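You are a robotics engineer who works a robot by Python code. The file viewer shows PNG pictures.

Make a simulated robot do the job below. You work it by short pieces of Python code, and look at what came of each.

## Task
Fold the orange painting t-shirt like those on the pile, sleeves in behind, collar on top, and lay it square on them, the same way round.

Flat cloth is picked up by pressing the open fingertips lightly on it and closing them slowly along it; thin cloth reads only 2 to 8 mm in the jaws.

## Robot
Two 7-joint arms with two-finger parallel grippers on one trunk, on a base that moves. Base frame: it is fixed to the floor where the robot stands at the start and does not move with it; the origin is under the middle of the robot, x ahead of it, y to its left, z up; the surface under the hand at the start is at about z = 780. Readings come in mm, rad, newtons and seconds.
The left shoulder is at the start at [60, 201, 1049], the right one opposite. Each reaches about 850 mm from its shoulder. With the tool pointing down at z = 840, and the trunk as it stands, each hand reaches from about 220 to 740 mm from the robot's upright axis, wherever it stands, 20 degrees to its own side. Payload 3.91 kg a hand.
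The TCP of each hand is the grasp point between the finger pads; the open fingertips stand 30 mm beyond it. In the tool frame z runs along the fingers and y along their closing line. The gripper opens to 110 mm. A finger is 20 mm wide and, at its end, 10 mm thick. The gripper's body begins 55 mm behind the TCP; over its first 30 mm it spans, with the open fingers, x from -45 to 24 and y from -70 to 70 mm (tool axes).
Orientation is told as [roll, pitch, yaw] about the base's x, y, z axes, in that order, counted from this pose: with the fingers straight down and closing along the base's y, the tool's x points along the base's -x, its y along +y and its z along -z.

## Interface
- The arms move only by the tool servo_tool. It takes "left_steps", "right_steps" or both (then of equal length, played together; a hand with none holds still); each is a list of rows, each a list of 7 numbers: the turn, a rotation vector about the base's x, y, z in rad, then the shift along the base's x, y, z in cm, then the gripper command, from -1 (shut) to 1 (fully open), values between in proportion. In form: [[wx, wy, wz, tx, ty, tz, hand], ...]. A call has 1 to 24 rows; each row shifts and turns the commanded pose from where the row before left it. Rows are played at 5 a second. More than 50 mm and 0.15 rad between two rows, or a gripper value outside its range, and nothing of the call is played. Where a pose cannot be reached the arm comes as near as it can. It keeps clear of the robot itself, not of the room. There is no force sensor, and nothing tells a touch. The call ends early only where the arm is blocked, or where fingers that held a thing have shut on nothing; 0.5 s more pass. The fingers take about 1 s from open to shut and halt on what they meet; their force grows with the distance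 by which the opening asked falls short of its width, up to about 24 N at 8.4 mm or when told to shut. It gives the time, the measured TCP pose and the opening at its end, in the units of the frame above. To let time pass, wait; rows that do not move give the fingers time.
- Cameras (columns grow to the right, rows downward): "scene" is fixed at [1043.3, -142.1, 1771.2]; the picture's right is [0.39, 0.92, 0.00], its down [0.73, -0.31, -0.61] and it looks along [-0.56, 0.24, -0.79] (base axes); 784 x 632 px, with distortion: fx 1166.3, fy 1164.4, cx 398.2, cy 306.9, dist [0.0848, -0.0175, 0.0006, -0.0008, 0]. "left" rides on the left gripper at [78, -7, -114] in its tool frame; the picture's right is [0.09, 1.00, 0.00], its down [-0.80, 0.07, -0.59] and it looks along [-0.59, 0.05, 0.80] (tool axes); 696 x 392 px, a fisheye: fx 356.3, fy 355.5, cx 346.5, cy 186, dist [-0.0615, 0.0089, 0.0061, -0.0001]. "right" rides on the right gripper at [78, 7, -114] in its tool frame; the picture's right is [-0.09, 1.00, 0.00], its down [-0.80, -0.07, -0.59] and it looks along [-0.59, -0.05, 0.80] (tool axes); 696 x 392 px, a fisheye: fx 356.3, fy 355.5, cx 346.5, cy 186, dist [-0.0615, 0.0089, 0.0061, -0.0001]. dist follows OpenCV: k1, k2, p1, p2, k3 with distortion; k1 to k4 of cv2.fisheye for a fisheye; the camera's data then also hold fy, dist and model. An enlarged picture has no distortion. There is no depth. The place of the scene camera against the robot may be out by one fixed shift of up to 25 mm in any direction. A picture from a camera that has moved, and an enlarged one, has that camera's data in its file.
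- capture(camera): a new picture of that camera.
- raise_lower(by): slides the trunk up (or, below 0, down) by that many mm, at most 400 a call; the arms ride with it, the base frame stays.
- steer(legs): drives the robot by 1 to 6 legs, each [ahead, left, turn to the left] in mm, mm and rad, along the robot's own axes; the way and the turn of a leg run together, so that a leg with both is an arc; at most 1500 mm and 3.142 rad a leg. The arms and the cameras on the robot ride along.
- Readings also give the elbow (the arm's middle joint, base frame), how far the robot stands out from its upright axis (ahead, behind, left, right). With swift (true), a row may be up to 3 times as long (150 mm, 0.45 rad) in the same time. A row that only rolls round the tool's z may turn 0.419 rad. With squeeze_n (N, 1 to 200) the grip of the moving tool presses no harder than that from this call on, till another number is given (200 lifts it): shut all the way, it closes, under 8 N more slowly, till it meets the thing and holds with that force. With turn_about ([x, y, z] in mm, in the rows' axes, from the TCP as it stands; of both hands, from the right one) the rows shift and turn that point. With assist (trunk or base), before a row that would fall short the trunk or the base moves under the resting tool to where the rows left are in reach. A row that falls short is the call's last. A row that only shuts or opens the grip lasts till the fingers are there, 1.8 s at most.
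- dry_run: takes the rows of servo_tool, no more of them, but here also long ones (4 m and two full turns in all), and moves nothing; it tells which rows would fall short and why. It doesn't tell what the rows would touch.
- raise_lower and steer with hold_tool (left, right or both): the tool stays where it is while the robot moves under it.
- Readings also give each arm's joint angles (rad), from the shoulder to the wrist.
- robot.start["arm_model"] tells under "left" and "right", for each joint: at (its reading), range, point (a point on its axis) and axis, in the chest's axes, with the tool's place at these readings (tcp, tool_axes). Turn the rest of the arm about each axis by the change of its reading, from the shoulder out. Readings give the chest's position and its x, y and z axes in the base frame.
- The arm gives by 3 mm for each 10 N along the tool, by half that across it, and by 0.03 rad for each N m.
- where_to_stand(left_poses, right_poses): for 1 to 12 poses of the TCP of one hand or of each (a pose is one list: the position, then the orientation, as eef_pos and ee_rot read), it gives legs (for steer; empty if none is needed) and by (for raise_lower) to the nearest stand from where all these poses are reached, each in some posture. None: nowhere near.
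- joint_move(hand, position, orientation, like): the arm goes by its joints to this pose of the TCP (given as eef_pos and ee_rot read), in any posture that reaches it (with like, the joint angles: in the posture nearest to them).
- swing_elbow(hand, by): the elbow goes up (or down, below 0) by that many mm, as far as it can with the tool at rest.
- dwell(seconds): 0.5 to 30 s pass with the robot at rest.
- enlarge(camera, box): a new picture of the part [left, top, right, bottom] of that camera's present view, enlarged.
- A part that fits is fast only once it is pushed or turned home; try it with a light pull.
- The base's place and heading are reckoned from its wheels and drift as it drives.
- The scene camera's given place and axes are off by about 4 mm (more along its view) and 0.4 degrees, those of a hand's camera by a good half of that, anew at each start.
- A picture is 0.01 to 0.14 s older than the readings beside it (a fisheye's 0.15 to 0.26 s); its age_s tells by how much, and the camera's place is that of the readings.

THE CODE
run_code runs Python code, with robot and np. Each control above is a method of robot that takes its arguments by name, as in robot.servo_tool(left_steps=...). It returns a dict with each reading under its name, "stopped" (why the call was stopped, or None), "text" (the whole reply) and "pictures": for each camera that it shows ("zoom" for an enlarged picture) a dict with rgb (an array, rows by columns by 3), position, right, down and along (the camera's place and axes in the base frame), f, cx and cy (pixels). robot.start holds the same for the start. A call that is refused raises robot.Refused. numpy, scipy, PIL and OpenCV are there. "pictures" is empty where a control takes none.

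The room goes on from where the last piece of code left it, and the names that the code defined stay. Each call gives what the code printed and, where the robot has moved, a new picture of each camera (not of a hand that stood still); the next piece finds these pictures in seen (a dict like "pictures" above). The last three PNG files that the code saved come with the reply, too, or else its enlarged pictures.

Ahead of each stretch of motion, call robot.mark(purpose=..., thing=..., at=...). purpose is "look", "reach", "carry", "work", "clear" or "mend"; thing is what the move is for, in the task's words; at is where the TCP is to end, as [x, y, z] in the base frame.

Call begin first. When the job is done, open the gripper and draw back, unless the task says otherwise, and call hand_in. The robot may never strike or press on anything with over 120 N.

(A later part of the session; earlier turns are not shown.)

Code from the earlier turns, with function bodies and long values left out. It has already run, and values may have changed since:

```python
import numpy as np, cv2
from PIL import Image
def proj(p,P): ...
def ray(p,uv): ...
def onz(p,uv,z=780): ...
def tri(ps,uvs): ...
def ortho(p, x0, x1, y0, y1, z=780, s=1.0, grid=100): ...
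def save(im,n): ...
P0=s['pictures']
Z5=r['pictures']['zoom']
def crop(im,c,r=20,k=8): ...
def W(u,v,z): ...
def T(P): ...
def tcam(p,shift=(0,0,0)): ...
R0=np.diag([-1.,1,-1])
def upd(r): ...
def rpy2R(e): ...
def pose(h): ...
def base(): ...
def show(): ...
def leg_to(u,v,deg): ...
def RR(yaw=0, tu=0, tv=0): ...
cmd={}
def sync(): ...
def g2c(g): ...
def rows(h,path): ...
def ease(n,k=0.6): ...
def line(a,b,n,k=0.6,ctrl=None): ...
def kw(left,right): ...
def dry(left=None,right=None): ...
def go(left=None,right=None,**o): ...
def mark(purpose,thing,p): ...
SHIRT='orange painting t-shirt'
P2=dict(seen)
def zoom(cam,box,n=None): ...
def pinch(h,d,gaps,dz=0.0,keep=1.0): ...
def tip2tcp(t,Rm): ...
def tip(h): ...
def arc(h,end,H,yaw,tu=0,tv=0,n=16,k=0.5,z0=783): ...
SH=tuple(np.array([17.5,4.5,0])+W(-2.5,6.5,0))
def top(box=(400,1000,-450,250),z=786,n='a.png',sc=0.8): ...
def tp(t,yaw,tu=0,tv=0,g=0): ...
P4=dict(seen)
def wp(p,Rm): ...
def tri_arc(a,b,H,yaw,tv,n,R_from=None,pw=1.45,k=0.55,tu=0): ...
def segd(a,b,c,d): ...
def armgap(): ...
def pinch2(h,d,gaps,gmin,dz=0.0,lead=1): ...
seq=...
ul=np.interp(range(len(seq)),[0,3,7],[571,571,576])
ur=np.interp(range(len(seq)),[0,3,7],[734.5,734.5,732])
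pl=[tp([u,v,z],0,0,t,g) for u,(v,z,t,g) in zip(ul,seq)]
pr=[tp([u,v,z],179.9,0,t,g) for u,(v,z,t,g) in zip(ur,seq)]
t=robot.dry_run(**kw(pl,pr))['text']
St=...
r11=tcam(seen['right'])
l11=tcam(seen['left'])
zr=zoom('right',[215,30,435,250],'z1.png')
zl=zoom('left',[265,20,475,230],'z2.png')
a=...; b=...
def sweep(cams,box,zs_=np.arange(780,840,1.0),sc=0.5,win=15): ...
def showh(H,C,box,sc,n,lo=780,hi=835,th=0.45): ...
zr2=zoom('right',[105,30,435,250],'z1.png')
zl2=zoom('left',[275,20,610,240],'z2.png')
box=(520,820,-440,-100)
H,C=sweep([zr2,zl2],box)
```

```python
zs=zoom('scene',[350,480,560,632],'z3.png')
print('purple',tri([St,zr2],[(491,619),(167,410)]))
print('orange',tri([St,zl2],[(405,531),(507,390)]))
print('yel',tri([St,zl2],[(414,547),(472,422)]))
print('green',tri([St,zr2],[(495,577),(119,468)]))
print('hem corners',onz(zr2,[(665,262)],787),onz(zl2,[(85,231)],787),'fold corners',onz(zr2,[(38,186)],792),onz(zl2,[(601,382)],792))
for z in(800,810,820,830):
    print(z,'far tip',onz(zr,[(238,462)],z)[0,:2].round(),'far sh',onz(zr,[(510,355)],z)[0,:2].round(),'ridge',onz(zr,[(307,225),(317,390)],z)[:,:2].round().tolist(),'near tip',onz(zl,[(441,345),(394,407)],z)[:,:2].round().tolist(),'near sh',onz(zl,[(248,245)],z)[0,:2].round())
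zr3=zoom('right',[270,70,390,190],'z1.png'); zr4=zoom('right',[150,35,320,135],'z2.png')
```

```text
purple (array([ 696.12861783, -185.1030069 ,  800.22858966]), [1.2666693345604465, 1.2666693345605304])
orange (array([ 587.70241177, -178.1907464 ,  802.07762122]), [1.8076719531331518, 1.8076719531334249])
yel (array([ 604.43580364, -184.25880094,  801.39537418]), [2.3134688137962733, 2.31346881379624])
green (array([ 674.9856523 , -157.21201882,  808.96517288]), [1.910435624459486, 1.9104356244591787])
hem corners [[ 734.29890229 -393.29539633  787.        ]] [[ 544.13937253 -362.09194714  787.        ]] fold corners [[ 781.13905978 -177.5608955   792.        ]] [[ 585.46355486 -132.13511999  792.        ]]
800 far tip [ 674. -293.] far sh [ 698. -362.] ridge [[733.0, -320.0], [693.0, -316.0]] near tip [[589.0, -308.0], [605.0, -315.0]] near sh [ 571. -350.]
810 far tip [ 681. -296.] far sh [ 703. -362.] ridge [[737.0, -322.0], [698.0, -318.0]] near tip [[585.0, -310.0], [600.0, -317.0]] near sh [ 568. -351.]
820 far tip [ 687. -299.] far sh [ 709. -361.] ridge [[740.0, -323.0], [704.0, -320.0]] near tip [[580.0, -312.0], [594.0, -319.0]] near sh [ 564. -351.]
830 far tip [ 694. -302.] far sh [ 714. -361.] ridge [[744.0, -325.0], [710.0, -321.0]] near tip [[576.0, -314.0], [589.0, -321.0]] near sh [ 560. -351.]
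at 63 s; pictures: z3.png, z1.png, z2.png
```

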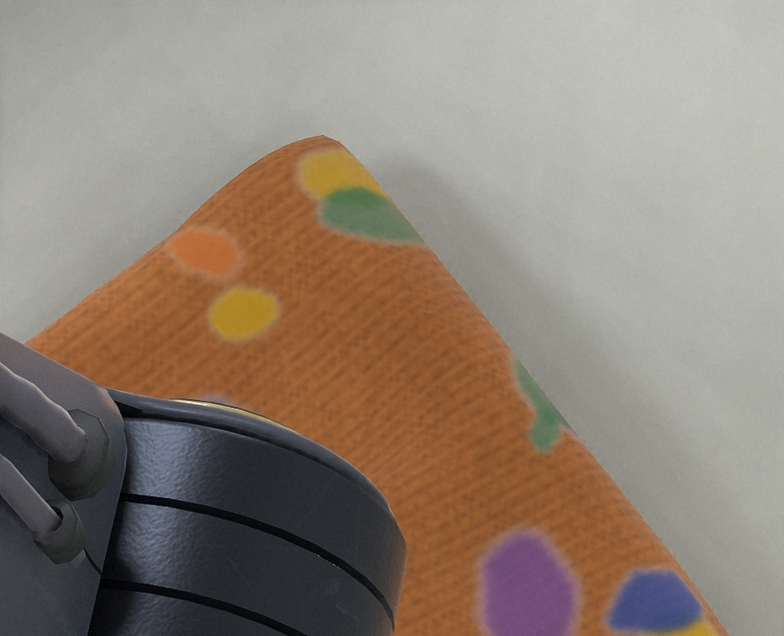

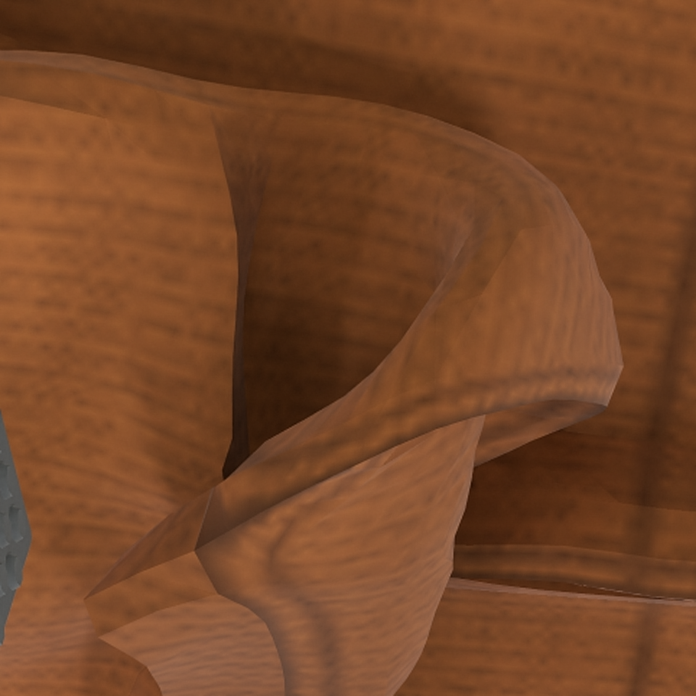

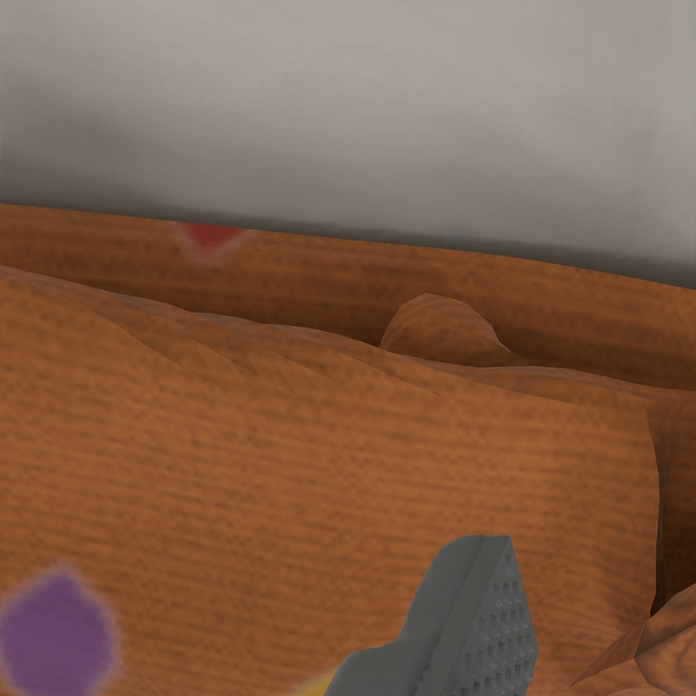

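```python
PA=np.radians(-10); dd=np.array([np.sin(PA),-np.cos(PA),0]); ee=np.array([np.cos(PA),np.sin(PA),0]); F=np.array([683,-152,0.])
def pk(d,e,z): return F+d*dd+e*ee+[0,0,z]
def lean(deg,vec): return dict(tu=deg*vec[0],tv=deg*vec[1])
aL=tp(pk(28,0,830),-100,**lean(25,-dd),g=80)
aR=tp(pk(128,-15,850),80,g=80)
pl=line(cmd['left'],aL,16,k=0.4,ctrl=[570,-150,900])
pr=line(cmd['right'],aR,16,k=0.4,ctrl=[740,-350,895])
t=robot.dry_run(**kw(pl,pr))['text']; print(t)
def bodypts(p,Rm):
    P=[(x,y,z) for x in(-45,-10,24) for y in(-72,-36,0,36,72) for z in(-55,-85,-115)]+[(x,y,-114) for x in(60,98) for y in(-25,25)]+[(50*np.cos(a),50*np.sin(a),z) for a in np.arange(0,6.2,0.5) for z in(-150,-205,-240)]+[(x,y,z) for x in(-10,10) for y in(-60,60) for z in(-30,30)]
    return p+np.array(P)@(Rm@R0).T
def handgap(a,b): return np.min(np.linalg.norm(bodypts(a[0],a[1])[:,None]-bodypts(b[0],b[1])[None],axis=2))
print([round(handgap(a,b)) for a,b in zip(pl,pr)])
```

```text
every row is in reach
[63, 69, 76, 84, 89, 93, 95, 95, 92, 87, 80, 72, 64, 58, 54, 53]
at 63 s; pictures: scene
```

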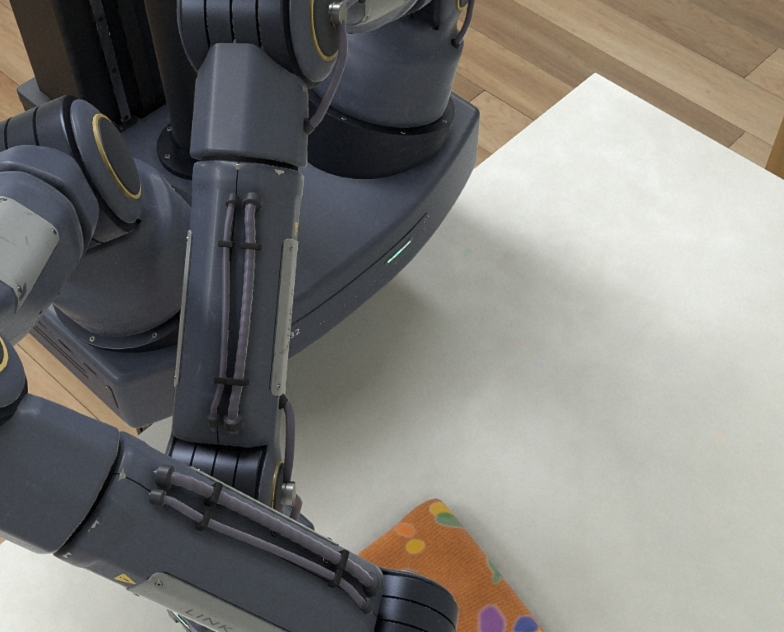

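```python
mark('mend',SHIRT,aR[0])
r=go(pl,pr); show(); print(armgap())
zr5=zoom('right',[230,60,470,260],'z1.png'); zl5=zoom('left',[230,60,470,260],'z2.png')
```

```text
left err [ 0.1 -0.7  0.4] ang [ 0.  -0.   0.1] at [ 680.4 -167.8  857.6] gap 78.2
right err [-1.1  0.2  0.9] ang [ 0.1 -0.1 -0.1] at [ 644.9 -275.2  880.9] gap 78.5
left [ 680.4 -167.8  857.6] rpy [  0.  -25.  -99.9] gap 78.2 elbow [ 612.  128. 1261.]
right [ 644.9 -275.2  880.9] rpy [-0.1 -0.1 79.9] gap 78.5 elbow [ 524. -385. 1354.]
base (array([239.5503692 , -68.94897111]), np.float64(-0.21087131281939955)) chest z 1127.6 stopped None t 66.6
[204, 200, 199, 141]
at 67 s; pictures: scene, right, left, z1.png, z2.png
```

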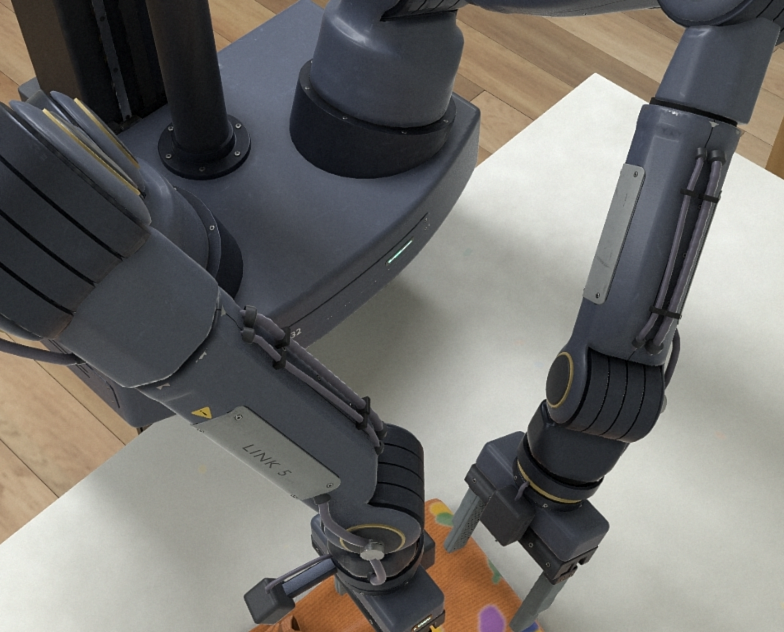

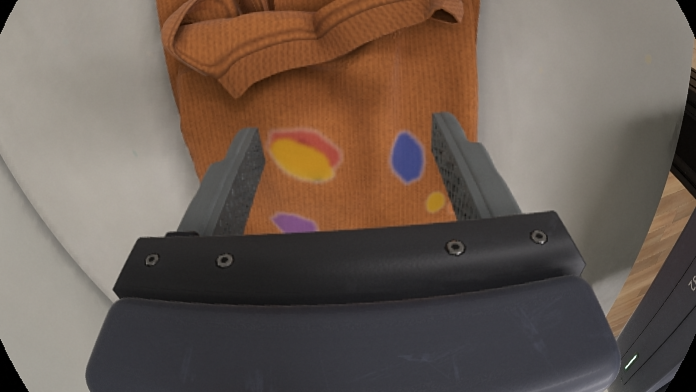

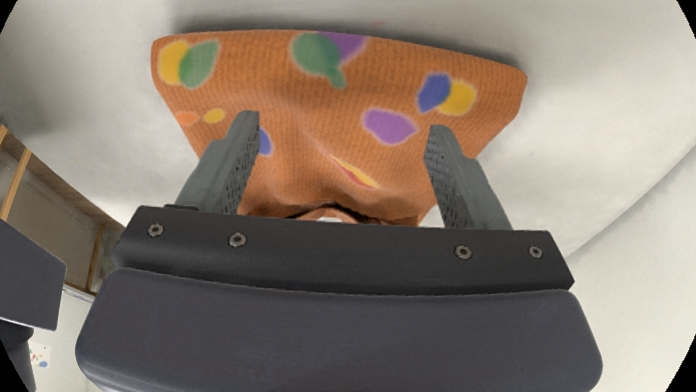

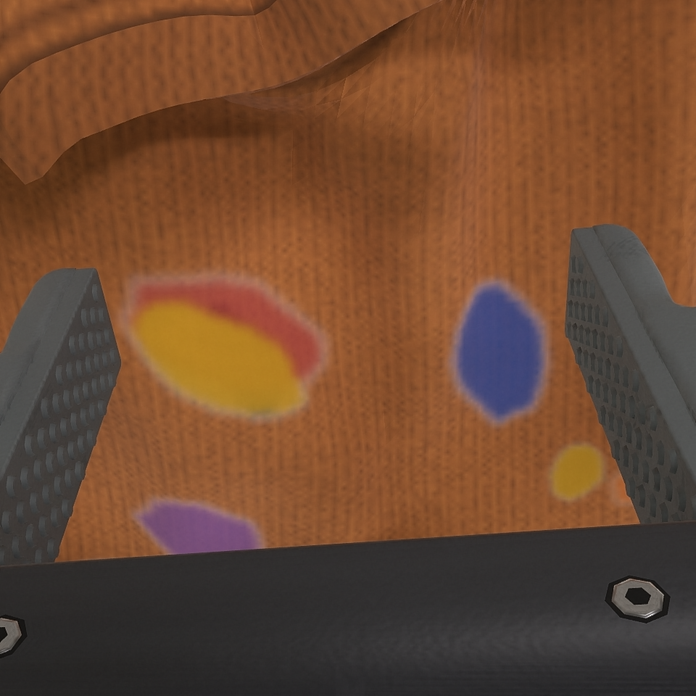

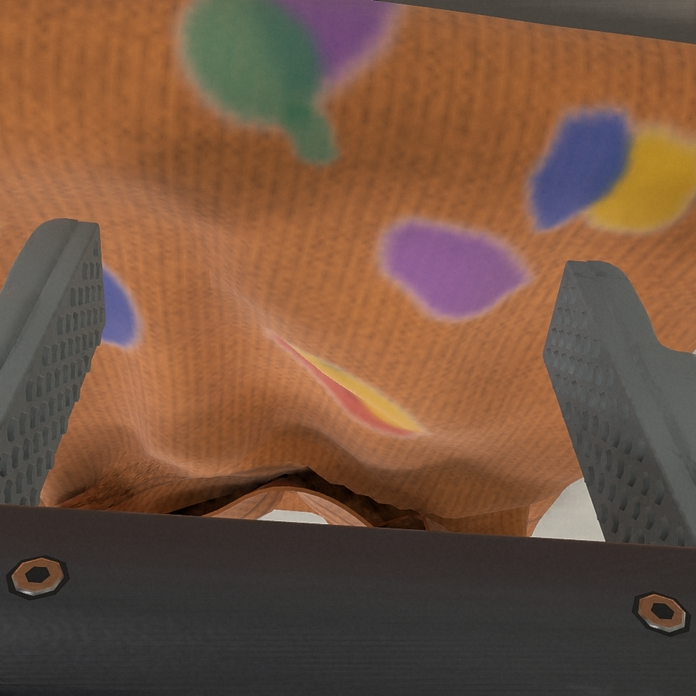

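```python
P12=dict(seen); r12=tcam(seen['right']); l12=tcam(seen['left'])
def de(X): X=np.asarray(X); return np.array([(X-F)@dd,(X-F)@ee,X[2]]).round(1)
for k,cs,px in[('far tip',[r12,zr],[(236,98),(238,462)]),('near tip',[r12,zl],[(460,22),(441,345)]),('near tip2',[r12,zl],[(441,11),(394,407)]),('kink',[r12,zl],[(317,37),(364,566)]),('blue',[r12,zl2],[(407,157),(375,435)]),('purple',[zr5,zl5],[(205,535),(453,268)]),('purple2',[zr2,zl5],[(167,410),(453,268)]),('yellow',[zr5,zl5],[(220,340),(350,390)]),('far sh',[r12,zr],[(163,33),(505,300)]),('yel',[r12,l12],[(435,201),(214,116)])]:
    X,e=tri(cs,px); print(k,de(X),np.round(e,1))
zr6=zoom('right',[150,0,490,140],'z1.png')
```

```text
far tip [146.   38.1 832.2] [0.1 0.1]
near tip [176.3 -75.8 826.3] [1.2 1.2]
near tip2 [182.6 -64.6 833. ] [1. 1.]
kink [165.3  -3.2 797.7] [0.9 0.9]
blue [ 81.8 -52.  797.9] [1.4 1.4]
purple [ 39.4  24.9 813.3] [1.4 1.4]
purple2 [ 39.8  24.7 812. ] [1.1 1.1]
yellow [ 95.7  11.1 808.6] [2.4 2.4]
far sh [193.2  75.4 825.4] [5. 5.]
yel [ 47.6 -72.2 806.6] [0.8 0.8]
at 67 s; pictures: z1.png
```

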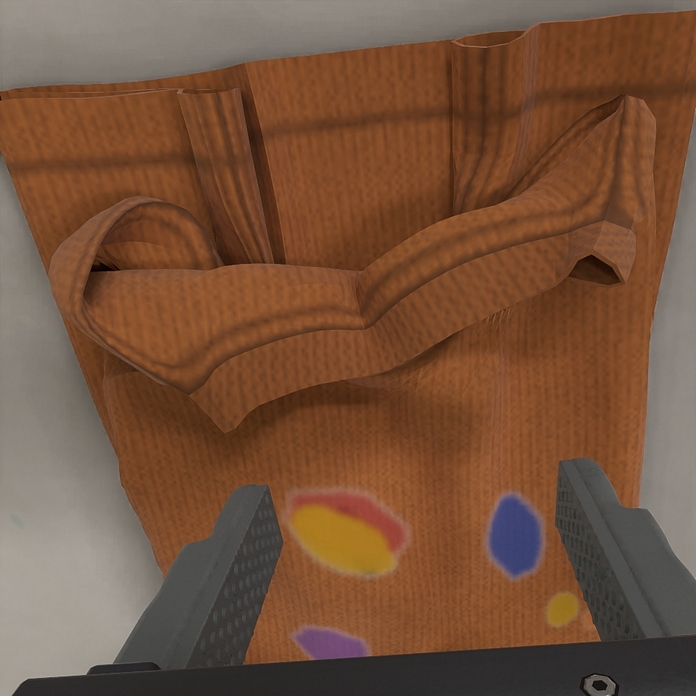

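```python
hold=tp(pk(30,0,794),-100,**lean(25,-dd),g=80)
pl=line(cmd['left'],hold,5,k=1)
st=[(124,-14,842,86),(118,-12,828,92),(115,-11,818,97),(115,-11,814,97),(118,-11,813,97),(126,-11,813,97),(138,-10,812,97),(151,-9,810.5,97),(164,-7,808.5,101),(177,-5,806,105),(190,-3,803,110),(203,-1,800.5,110),(216,0,798,110),(229,0,796.5,110),(242,0,796,110),(253,0,797,110),(259,0,806,110),(256,0,828,110),(245,0,850,110),(235,0,862,110)]
pr=[tp(pk(d,e,z),80,g=g) for d,e,z,g in st]
pl+=[hold]*(len(pr)-len(pl))
t=robot.dry_run(**kw(pl,pr))['text']; print(t); print([round(handgap(a,b)) for a,b in zip(pl,pr)])
if t.startswith('every'):
    mark('mend',SHIRT,pr[-1][0])
    r=go(pl,pr); zr6=zoom('right',[180,60,520,260],'z1.png')
```

```text
every row is in reach
[48, 41, 37, 37, 40, 48, 59, 72, 84, 97, 110, 123, 136, 149, 162, 173, 179, 178, 171, 165]
left err [-0.5 -0.7  1. ] ang [ 0.  -0.   0.1] at [ 679.5 -169.8  822.2] gap 78.2
right err [-0.6  0.4  0.5] ang [ 0.1 -0.  -0.1] at [ 641.6 -383.1  892.5] gap 109.5
at 71 s; pictures: scene, right, left, z1.png
```

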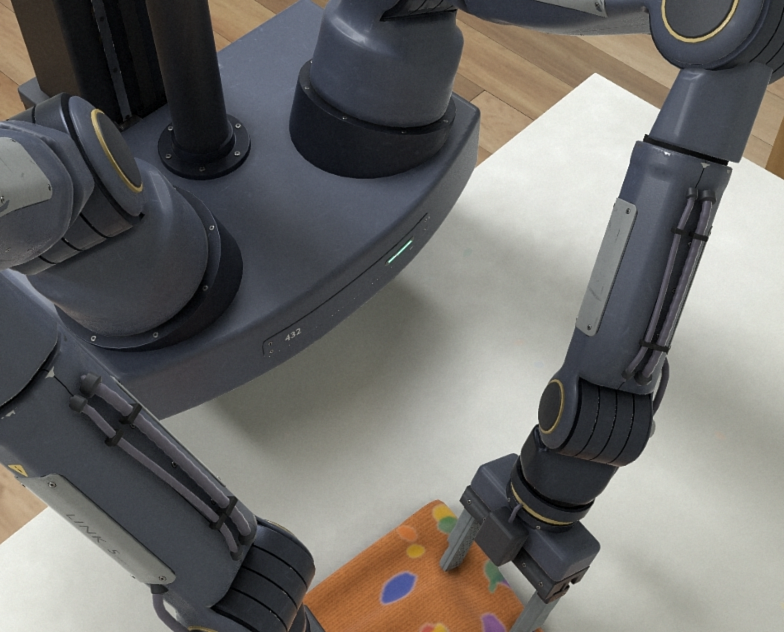

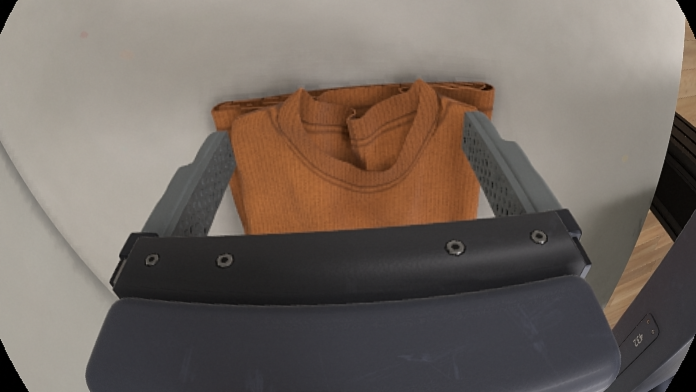

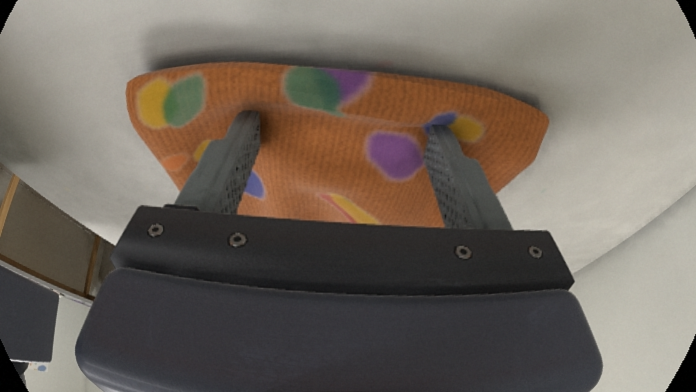

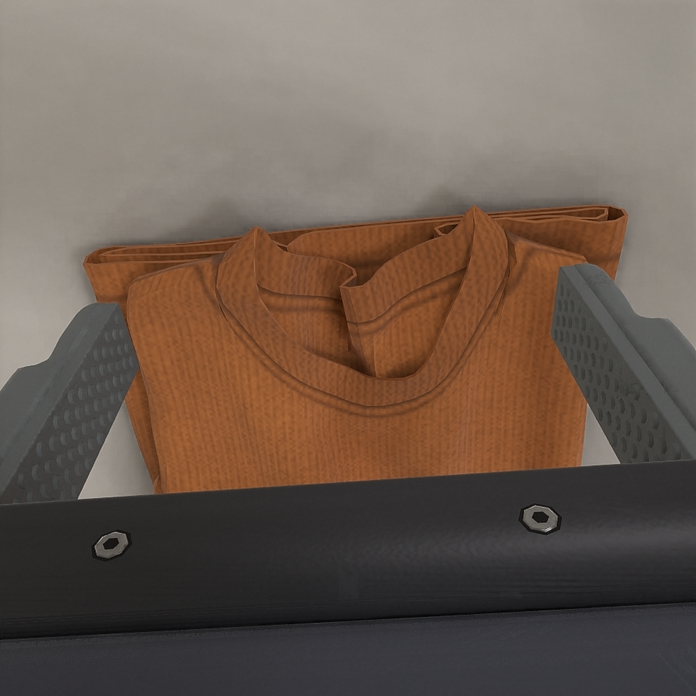

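```python
P13=dict(seen); r13=tcam(seen['right']); l13=tcam(seen['left'])
for k,px,z in[('hem far',(84,262),787),('hem near',(627,212),787),('sh far',(131,281),798),('neck far',(257,228),800),('neck near',(476,206),800),('sh near',(585,256),798),('pleat',(342,288),805),('front neck',(378,378),803),('far edge',(160,490),800),('near edge',(582,465),798)]:
    X=onz(zr6,[px],z)[0]; print(k,X.round(1),de(X))
print('fold',[de(x) for x in onz(l13,[(127,88),(548,122),(330,64)],788)])
save(ortho(r13,520,820,-440,-140,z=797,s=0.4,grid=20),'b.png')
```

```text
hem far [ 738. -390.  787.] [224.8  95.5 787. ]
hem near [ 541.7 -356.8  787. ] [ 226.2 -103.6  787. ]
sh far [ 719.3 -382.4  798. ] [220.6  75.7 798. ]
neck far [ 668.  -389.8  800. ] [236.8  26.6 800. ]
neck near [ 595. -378.  800.] [237.8 -47.4 800. ]
sh near [ 559.9 -349.4  798. ] [215.7 -86.9 798. ]
pleat [ 645.2 -363.1  805. ] [ 2.144e+02 -5.000e-01  8.050e+02]
front neck [ 641.8 -320.9  803. ] [173.5 -11.3 803. ]
far edge [ 752.6 -284.4  800. ] [118.3  91.5 800. ]
near edge [ 564.5 -247.7  798. ] [ 114.8 -100.1  798. ]
fold [array([   8. , -107.5,  788. ]), array([  9. ,  98.1, 788. ]), array([ -7. ,  -9.6, 788. ])]
at 71 s; pictures: b.png
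```

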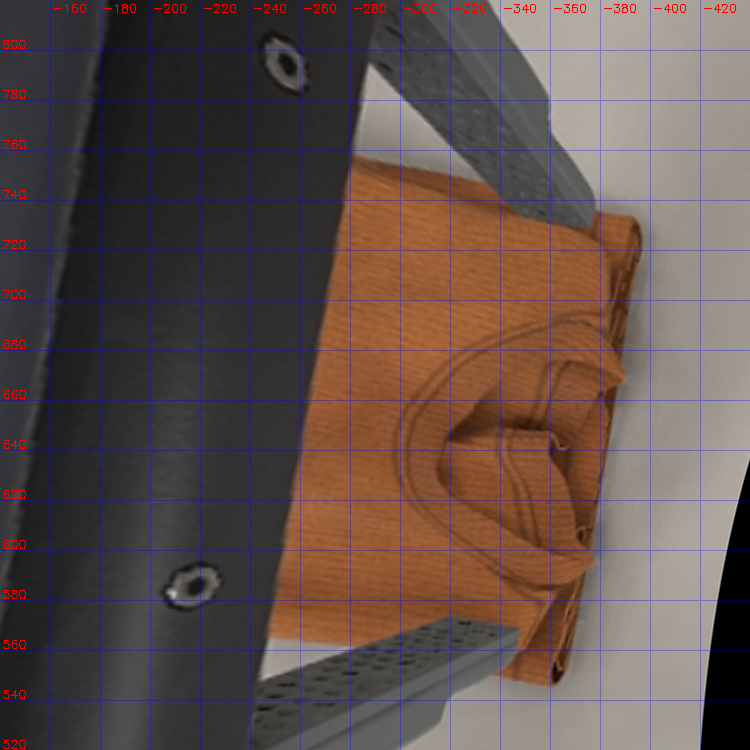

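```python
ims=[]
for P_,c in((P0,'right'),(P2,'left'),(P4,'left'),(P13,'left'),(P4,'right'),(P0,'scene')):
    p=tcam(P_[c],SH if c=='scene' else (0,0,0)); ims.append(ortho(p,-1600,600,-1800,800,z=0,s=6,grid=200))
save(np.vstack([np.hstack(ims[:3]),np.hstack(ims[3:])]),'b.png')
z=zoom('left',[0,100,130,330],'z1.png'); zfl=z
z=zoom('right',[590,0,696,330],'z2.png'); zfr=z
```

```text
at 71 s; pictures: b.png, z1.png, z2.png
```

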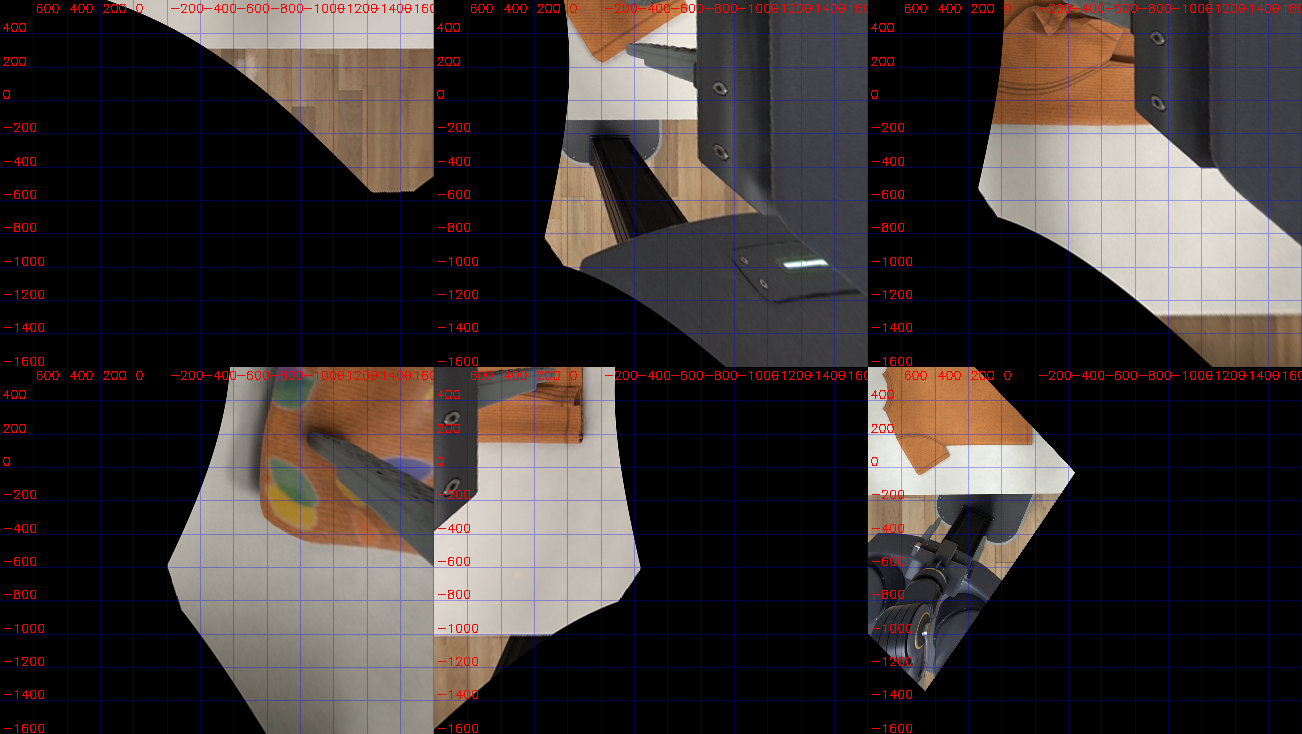

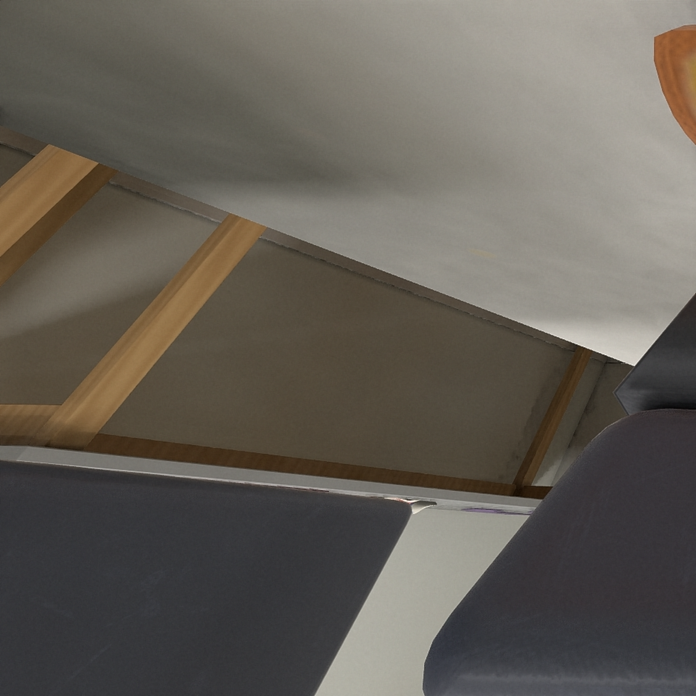

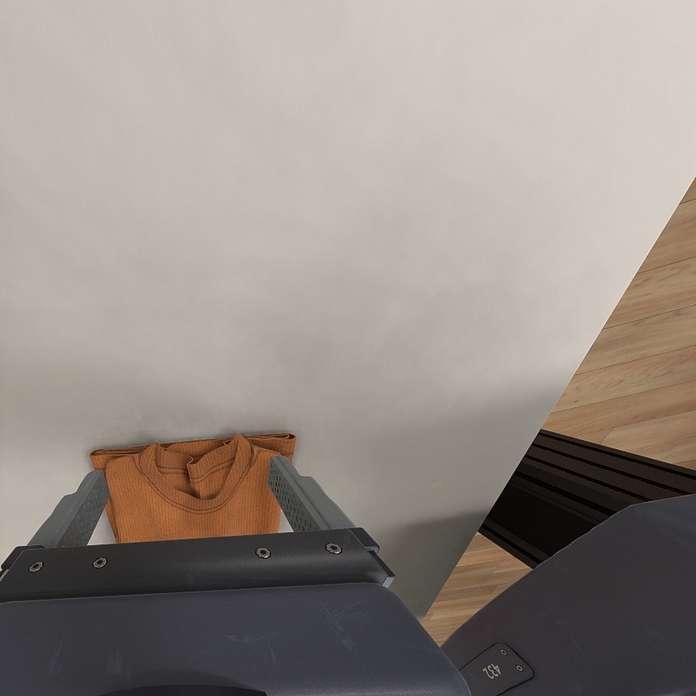

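```python
import os,json
print(sorted(os.listdir('.'))[-60:])
im=Image.open('050_zoom.png'); print(im.info)
a=ortho(tcam(Z5),-1600,600,-2000,600,z=0,s=4,grid=200); save(a,'b.png')
```

```text
['.link', '.mark', '.new', '.shown', 'a.png', 'b.png', 'h.png', 'left_o.png', 'now.json', 'pics', 'printed.txt', 'right_o.png', 'scene_o.png', 'z1.png', 'z2.png', 'z3.png']
Traceback (most recent call last):
  File "code53", line 4, in <module>
    im=Image.open('050_zoom.png'); print(im.info)
FileNotFoundError: [Errno 2] No such file or directory: '050_zoom.png'
at 71 s; pictures: none, as the robot has not moved
```

```python
print([f for f in sorted(os.listdir('pics')) if f[:3] in('049','050')])
for n in('049_zoom.png','050_zoom.png'):
    print(Image.open('pics/'+n).info)
a=ortho(tcam(Z5),-1600,600,-2000,600,z=0,s=4,grid=200); save(a,'b.png')
```

```text
['049_zoom.json', '049_zoom.png', '050_zoom.json', '050_zoom.png']
{}
{}
at 71 s; pictures: b.png
```

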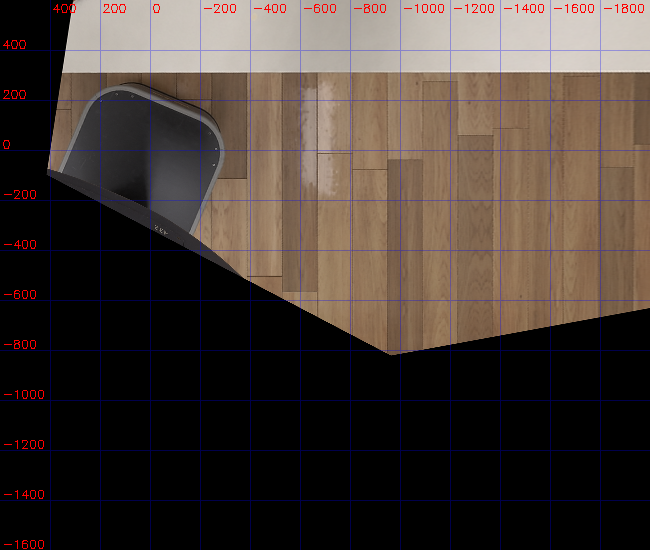

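```python
for n,px in(('049',[(372,327),(303,396),(217,607)]),('050',[(152,92),(237,233)])):
    j=json.load(open(f'pics/{n}_zoom.json')); print(j)
    try:
        c={k:(np.array(v) if isinstance(v,list) else v) for k,v in j.items()}; print(onz(tcam(c),px,0).round())
    except Exception as e: print(e)
```

```text
{'position': [760.5, -111.9, 978.8], 'right': [-0.9518, -0.3067, 0.0029], 'down': [-0.2435, 0.7614, 0.6008], 'along': [-0.1864, 0.5711, -0.7995], 'f': 627.1, 'cx': -533.1, 'cy': 203.0, 'age_s': 0.19}
[[-1329.   878.     0.]
 [-1355.  1141.     0.]
 [-1963.  2513.     0.]]
{'position': [633.3, 375.4, 978.8], 'right': [0.883, 0.4694, 0.0005], 'down': [0.3771, -0.71, 0.5947], 'along': [0.2796, -0.5249, -0.804], 'f': 300.6, 'cx': 644.5, 'cy': 51.3, 'age_s': 0.21}
[[-1391. -1044.     0.]
 [-2027. -2532.     0.]]
at 71 s; pictures: none, as the robot has not moved
```

```python
st=[(229,-2,856,85),(222,-4,846,60),(215,-6,835,40),(210,-8,823,28),(208,-8,811,28),(208,-8,800,28),(208,-8,794,28),(208,-8,793,28),(208,-7.5,793,36),(208,-7,793,45),(208,-6,793,54),(208,-5.5,793,63),(208,-5,793,72),(208,-4,793,80),(208,-4,794,80),(208,-4,803,74),(206,-4,818,74),(198,-4,833,80),(185,-4,843,90),(170,-4,848,100),(157,-4,849,110),(147,-4,848,110),(142,-4,846,110),(140,-4,845,110)]
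pr=[tp(pk(d,e,z),80,g=g) for d,e,z,g in st]
pl=[hold]*14+line(hold,([650,90,930],RR(-90),80),10,k=0.45,ctrl=[682,-140,930])
t=robot.dry_run(**kw(pl,pr))['text']; print(t); print([round(handgap(a,b)) for a,b in zip(pl,pr)]); print(np.abs(np.array(rows('left',pl))[:,3:6]).max(), np.linalg.norm(np.array(rows('left',pl))[:,3:6],axis=1).max())
print('edge',onz(zfr,[(696,178),(480,525),(420,620)],780).round(1))
if t.startswith('every'):
    mark('mend',SHIRT,pr[-1][0])
    r=go(pl,pr); zr6=zoom('right',[160,0,540,260],'z1.png'); St=top(z=800)
```

```text
every row is in reach
[158, 148, 139, 132, 129, 128, 129, 129, 129, 129, 129, 129, 129, 129, 130, 135, 143, 152, 162, 178, 199, 224, 252, 278]
3.4393145226952333 4.0315527786337455
edge [[ 314.8 -451.1  780. ]
 [ 316.3 -176.5  780. ]
 [ 319.1   57.9  780. ]]
left err [ 0.1 -0.7  0.9] ang [ 0.1  0.1 -0.1] at [650.1  89.3 930.9] gap 78.2
right err [-0.6 -0.4  1.2] ang [-0.1  0.  -0.1] at [ 654.2 -289.6  876.2] gap 110.0
at 77 s; pictures: scene, right, left, z1.png, a.png
```

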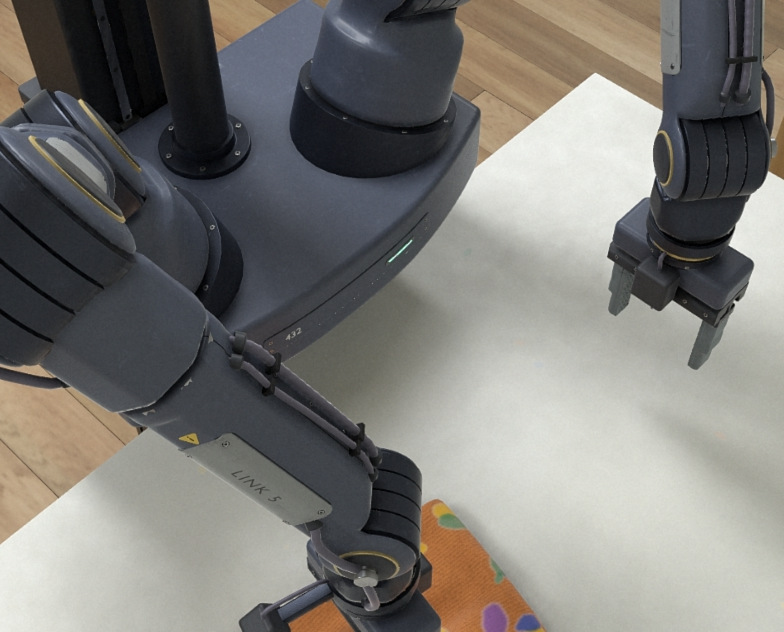

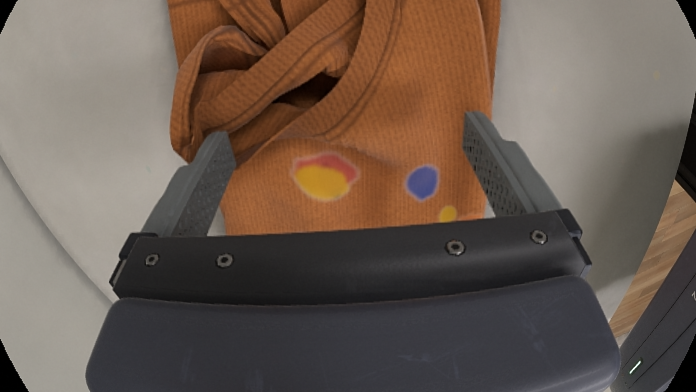

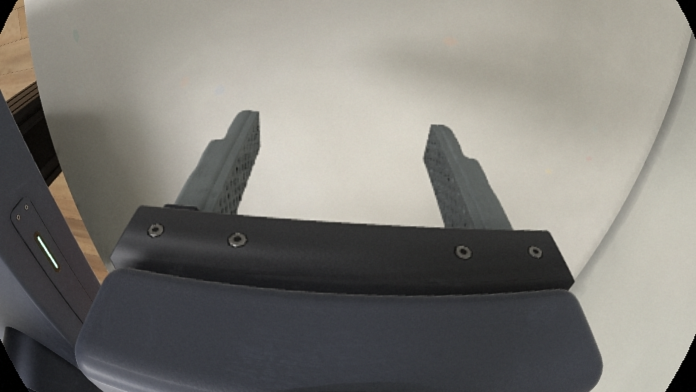

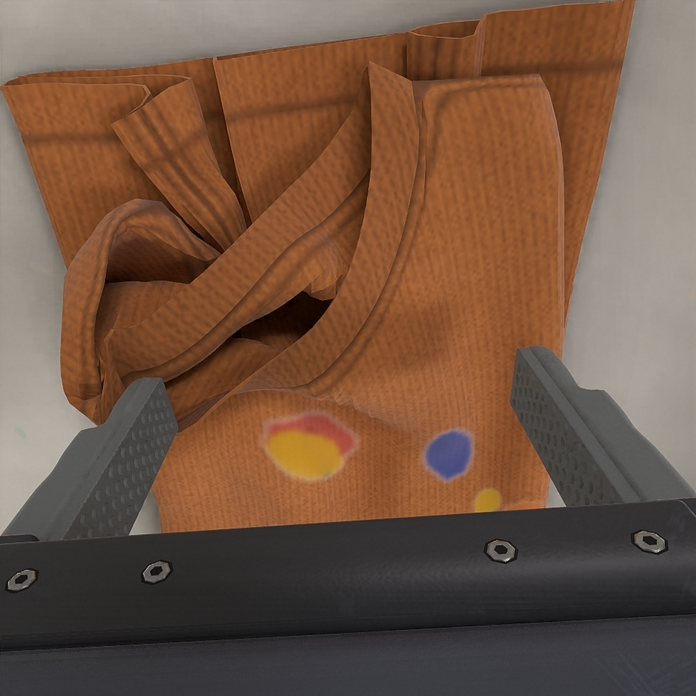

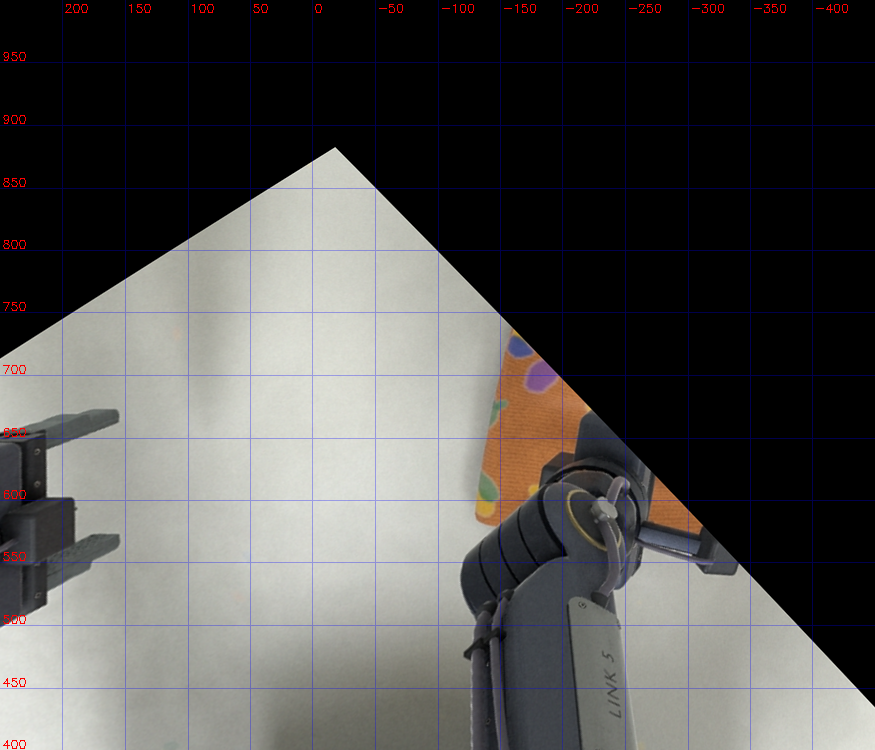

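```python
P14=dict(seen); r14=tcam(seen['right'])
zr7=zoom('right',[160,90,280,210],'z1.png')
for z in (815,830,845,860): print(z,de(onz(zr6,[(100,425)],z)[0]),de(onz(zr6,[(135,200)],z)[0]),de(onz(zr6,[(372,63)],z-15)[0]))
print(proj(r14,[pk(140,56,846),pk(150,51,846),pk(130,51,846),pk(150,61,846),pk(130,61,846)]))
```

```text
815 [115.3  96.7 815. ] [195.7  54.6 815. ] [223.4 -22.3 800. ]
830 [124.   87.4 830. ] [197.6  48.9 830. ] [223.  -21.5 815. ]
845 [132.8  78.1 845. ] [199.5  43.2 845. ] [222.5 -20.6 830. ]
860 [141.6  68.8 860. ] [201.4  37.5 860. ] [222.1 -19.8 845. ]
[[222.66174364 148.54787922]
 [226.84181507 129.59703132]
 [236.74200498 164.51438694]
 [208.43106364 132.10448093]
 [219.02610904 166.2669369 ]]
at 77 s; pictures: z1.png
```

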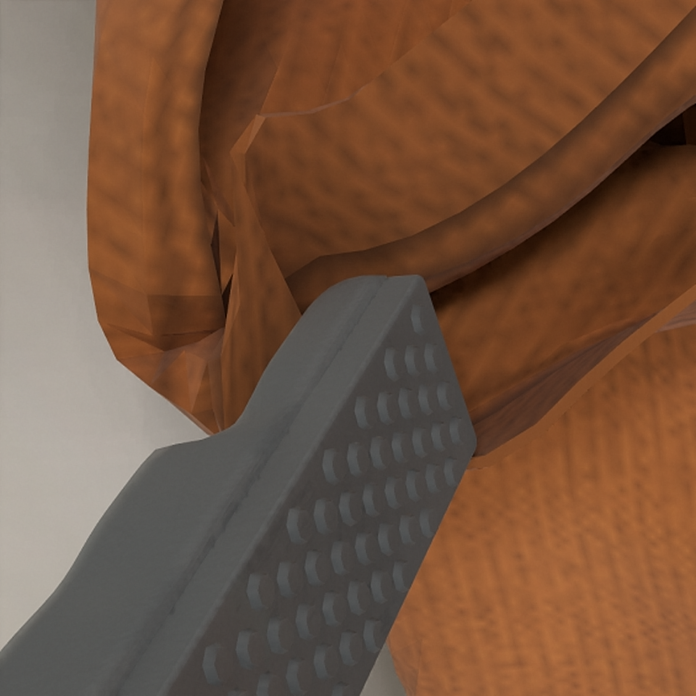

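```python
st=[(143,51,847,95),(150,50,849,78),(162,48,849,62),(176,45,846,50),(190,42,838,42),(202,40,826,40),(210,39,813,40),(214,38,804,40),(215,38,799,40)]
pr=[tp(pk(d,e-g/2,z),80,g=g) for d,e,z,g in st]
mark('mend',SHIRT,pr[-1][0])
r=go(None,pr); zr6=zoom('right',[180,40,560,260],'z1.png'); zr7=zoom('right',[220,70,380,230],'z2.png')
```

```text
right err [-0.8 -0.2  1. ] ang [-0.4  0.1 -0.1] at [ 662.6 -367.1  830. ] gap 39.0
at 79 s; pictures: scene, right, z1.png, z2.png
```

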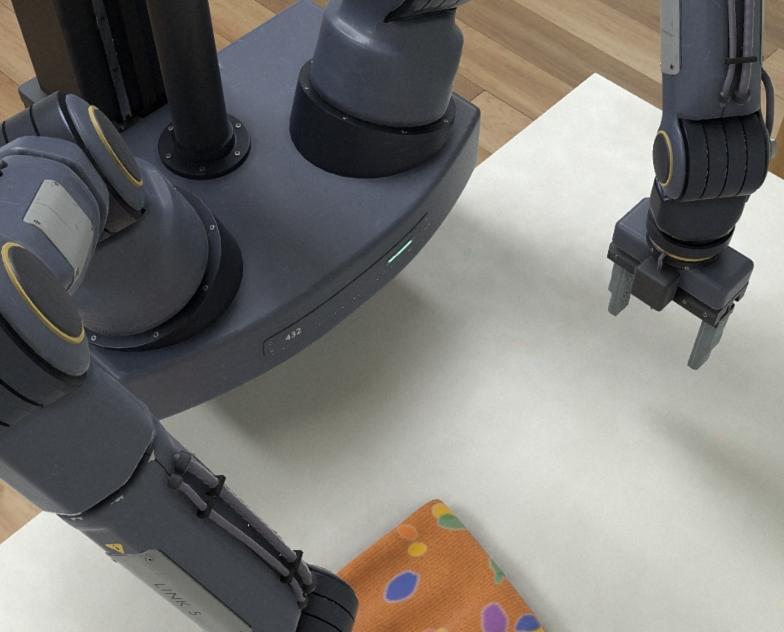

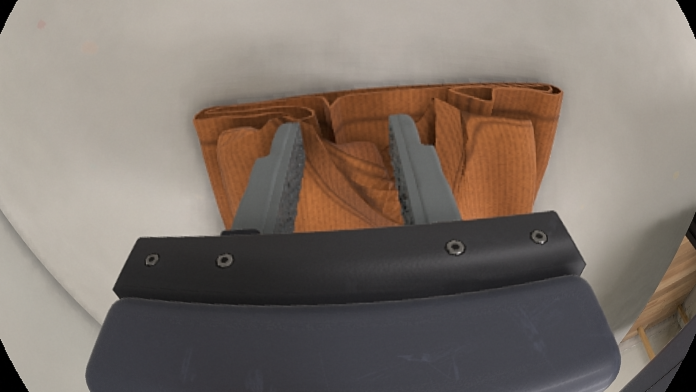

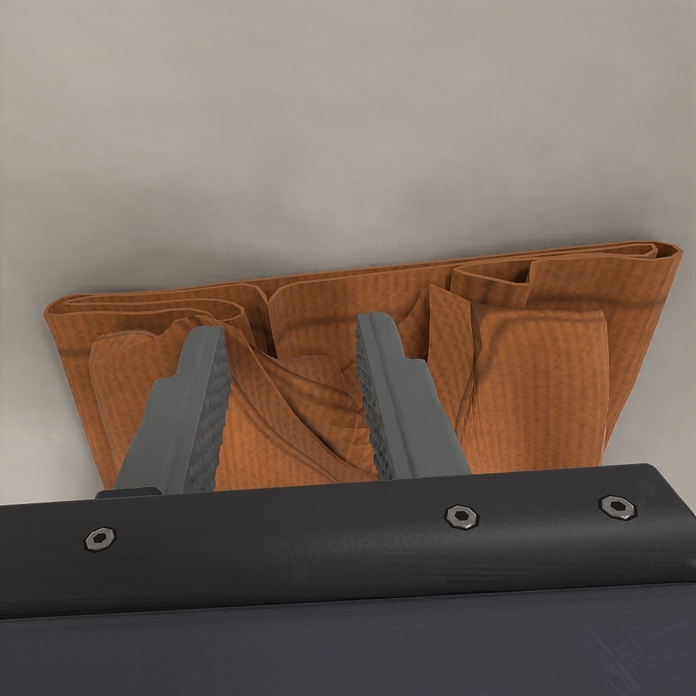

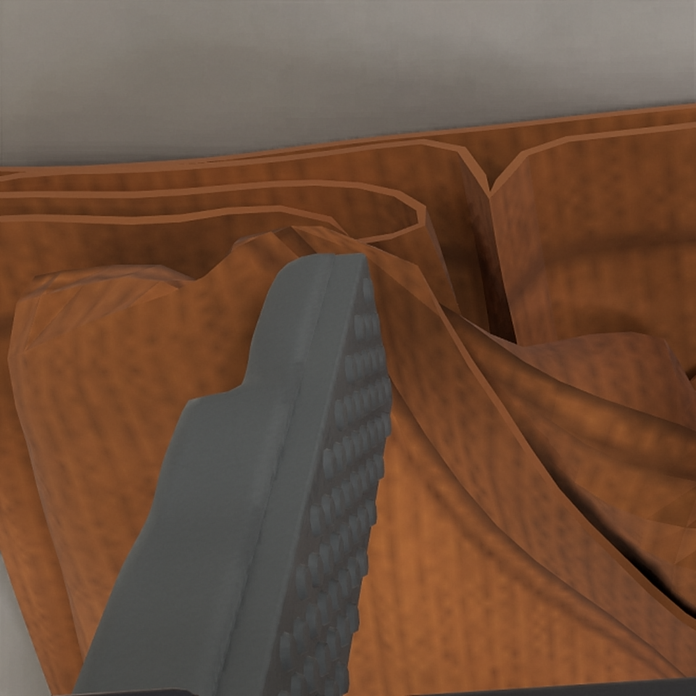

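```python
show(); print(cmd['right'][0],cmd['right'][2],cmd['left'][0],cmd['left'][2])
c=robot.capture(camera='right'); print(c['text']); r15=tcam(c['pictures']['right'])
for k,px,z in[('hem far',(45,312),787),('hem near',(684,248),787),('sh far',(91,340),797),('neck far',(200,316),797),('neck near',(431,284),800),('sh near',(604,312),798)]:
    X=onz(zr6,[px],z)[0]; print(k,X.round(1),de(X))
save(ortho(r15,520,820,-440,-240,z=796,s=0.35,grid=20),'b.png')
zr8=zoom('right',[310,70,480,240],'z2.png')
```

```text
left [650.1  89.  930.9] rpy [ -0.1   0.1 -90.1] gap 78.2 elbow [ 504.  206. 1388.]
right [ 662.6 -367.1  830. ] rpy [ 0.   0.4 79.9] gap 39.0 elbow [ 530. -438. 1310.]
base (array([239.5503692 , -68.94897111]), np.float64(-0.21087131281939955)) chest z 1127.6 stopped None t 79.1
[ 663.39218136 -366.8593341   829.        ] 40 [650.  90. 930.] 80.0
taken
hem far [ 737.7 -392.8  787. ] [227.7  95.7 787. ]
hem near [ 542.1 -361.5  787. ] [ 230.8 -102.4  787. ]
sh far [ 722.7 -383.7  797. ] [221.3  79.3 797. ]
neck far [ 686.8 -382.5  797. ] [226.3  43.8 797. ]
neck near [ 618.5 -375.8  800. ] [231.6 -24.6 800. ]
sh near [ 569.1 -352.6  798. ] [217.3 -77.4 798. ]
at 79 s; pictures: b.png, z2.png
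```

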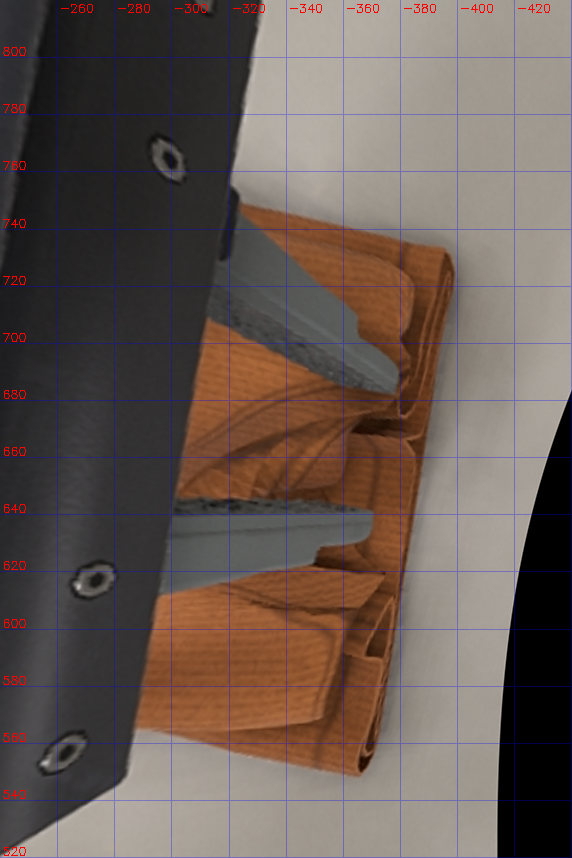

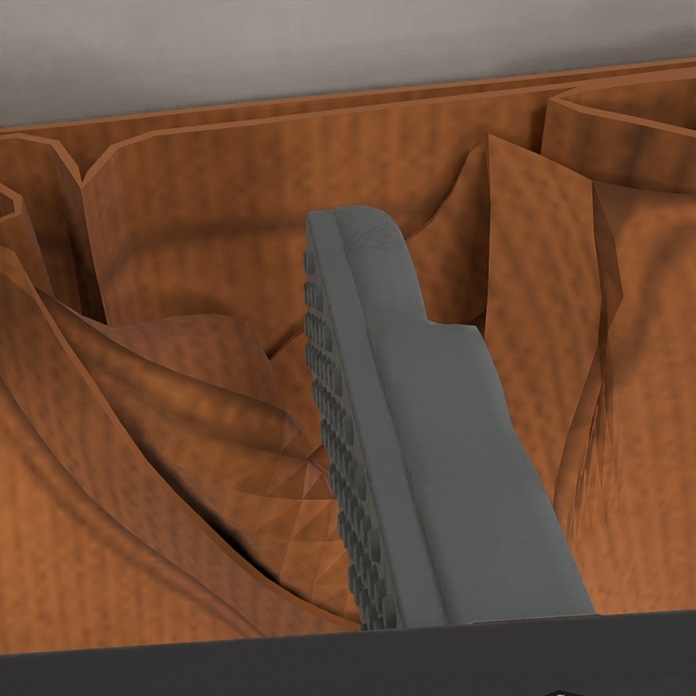

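```python
# (d, centre e, tip z, gap)
st=[(214,18,808,40),(212,15,819,46),(209,7,822,62),(207,-1,821,78),(206,-2,814,80),(206,-2,803,80),(206,-2,796,80),(206,-2,793.5,80),(206.5,-2.5,793.5,85),(207,-3,793.5,90),(207.5,-3.5,793.5,95),(208,-4,793.5,100),(208.5,-4.5,793.5,105),(209,-5,793.5,110),(209,-5,793.5,110),(209,-5,793.5,110),(209,-5,801,110),(209,-5,818,110),(209,-5,836,110),(209,-5,846,110)]
pr=[tp(pk(d,e,z),80,g=g) for d,e,z,g in st]
mark('mend',SHIRT,pr[-1][0])
r=go(None,pr); zr6=zoom('right',[170,40,550,260],'z1.png')
r16=tcam(robot.capture(camera='right')['pictures']['right']); save(ortho(r16,520,820,-440,-200,z=796,s=0.35,grid=20),'b.png')
```

```text
right err [-0.9 -0.1  1.3] ang [-0.  -0.1  0. ] at [ 640.9 -357.   877.3] gap 110.0
at 84 s; pictures: scene, right, z1.png, b.png
```

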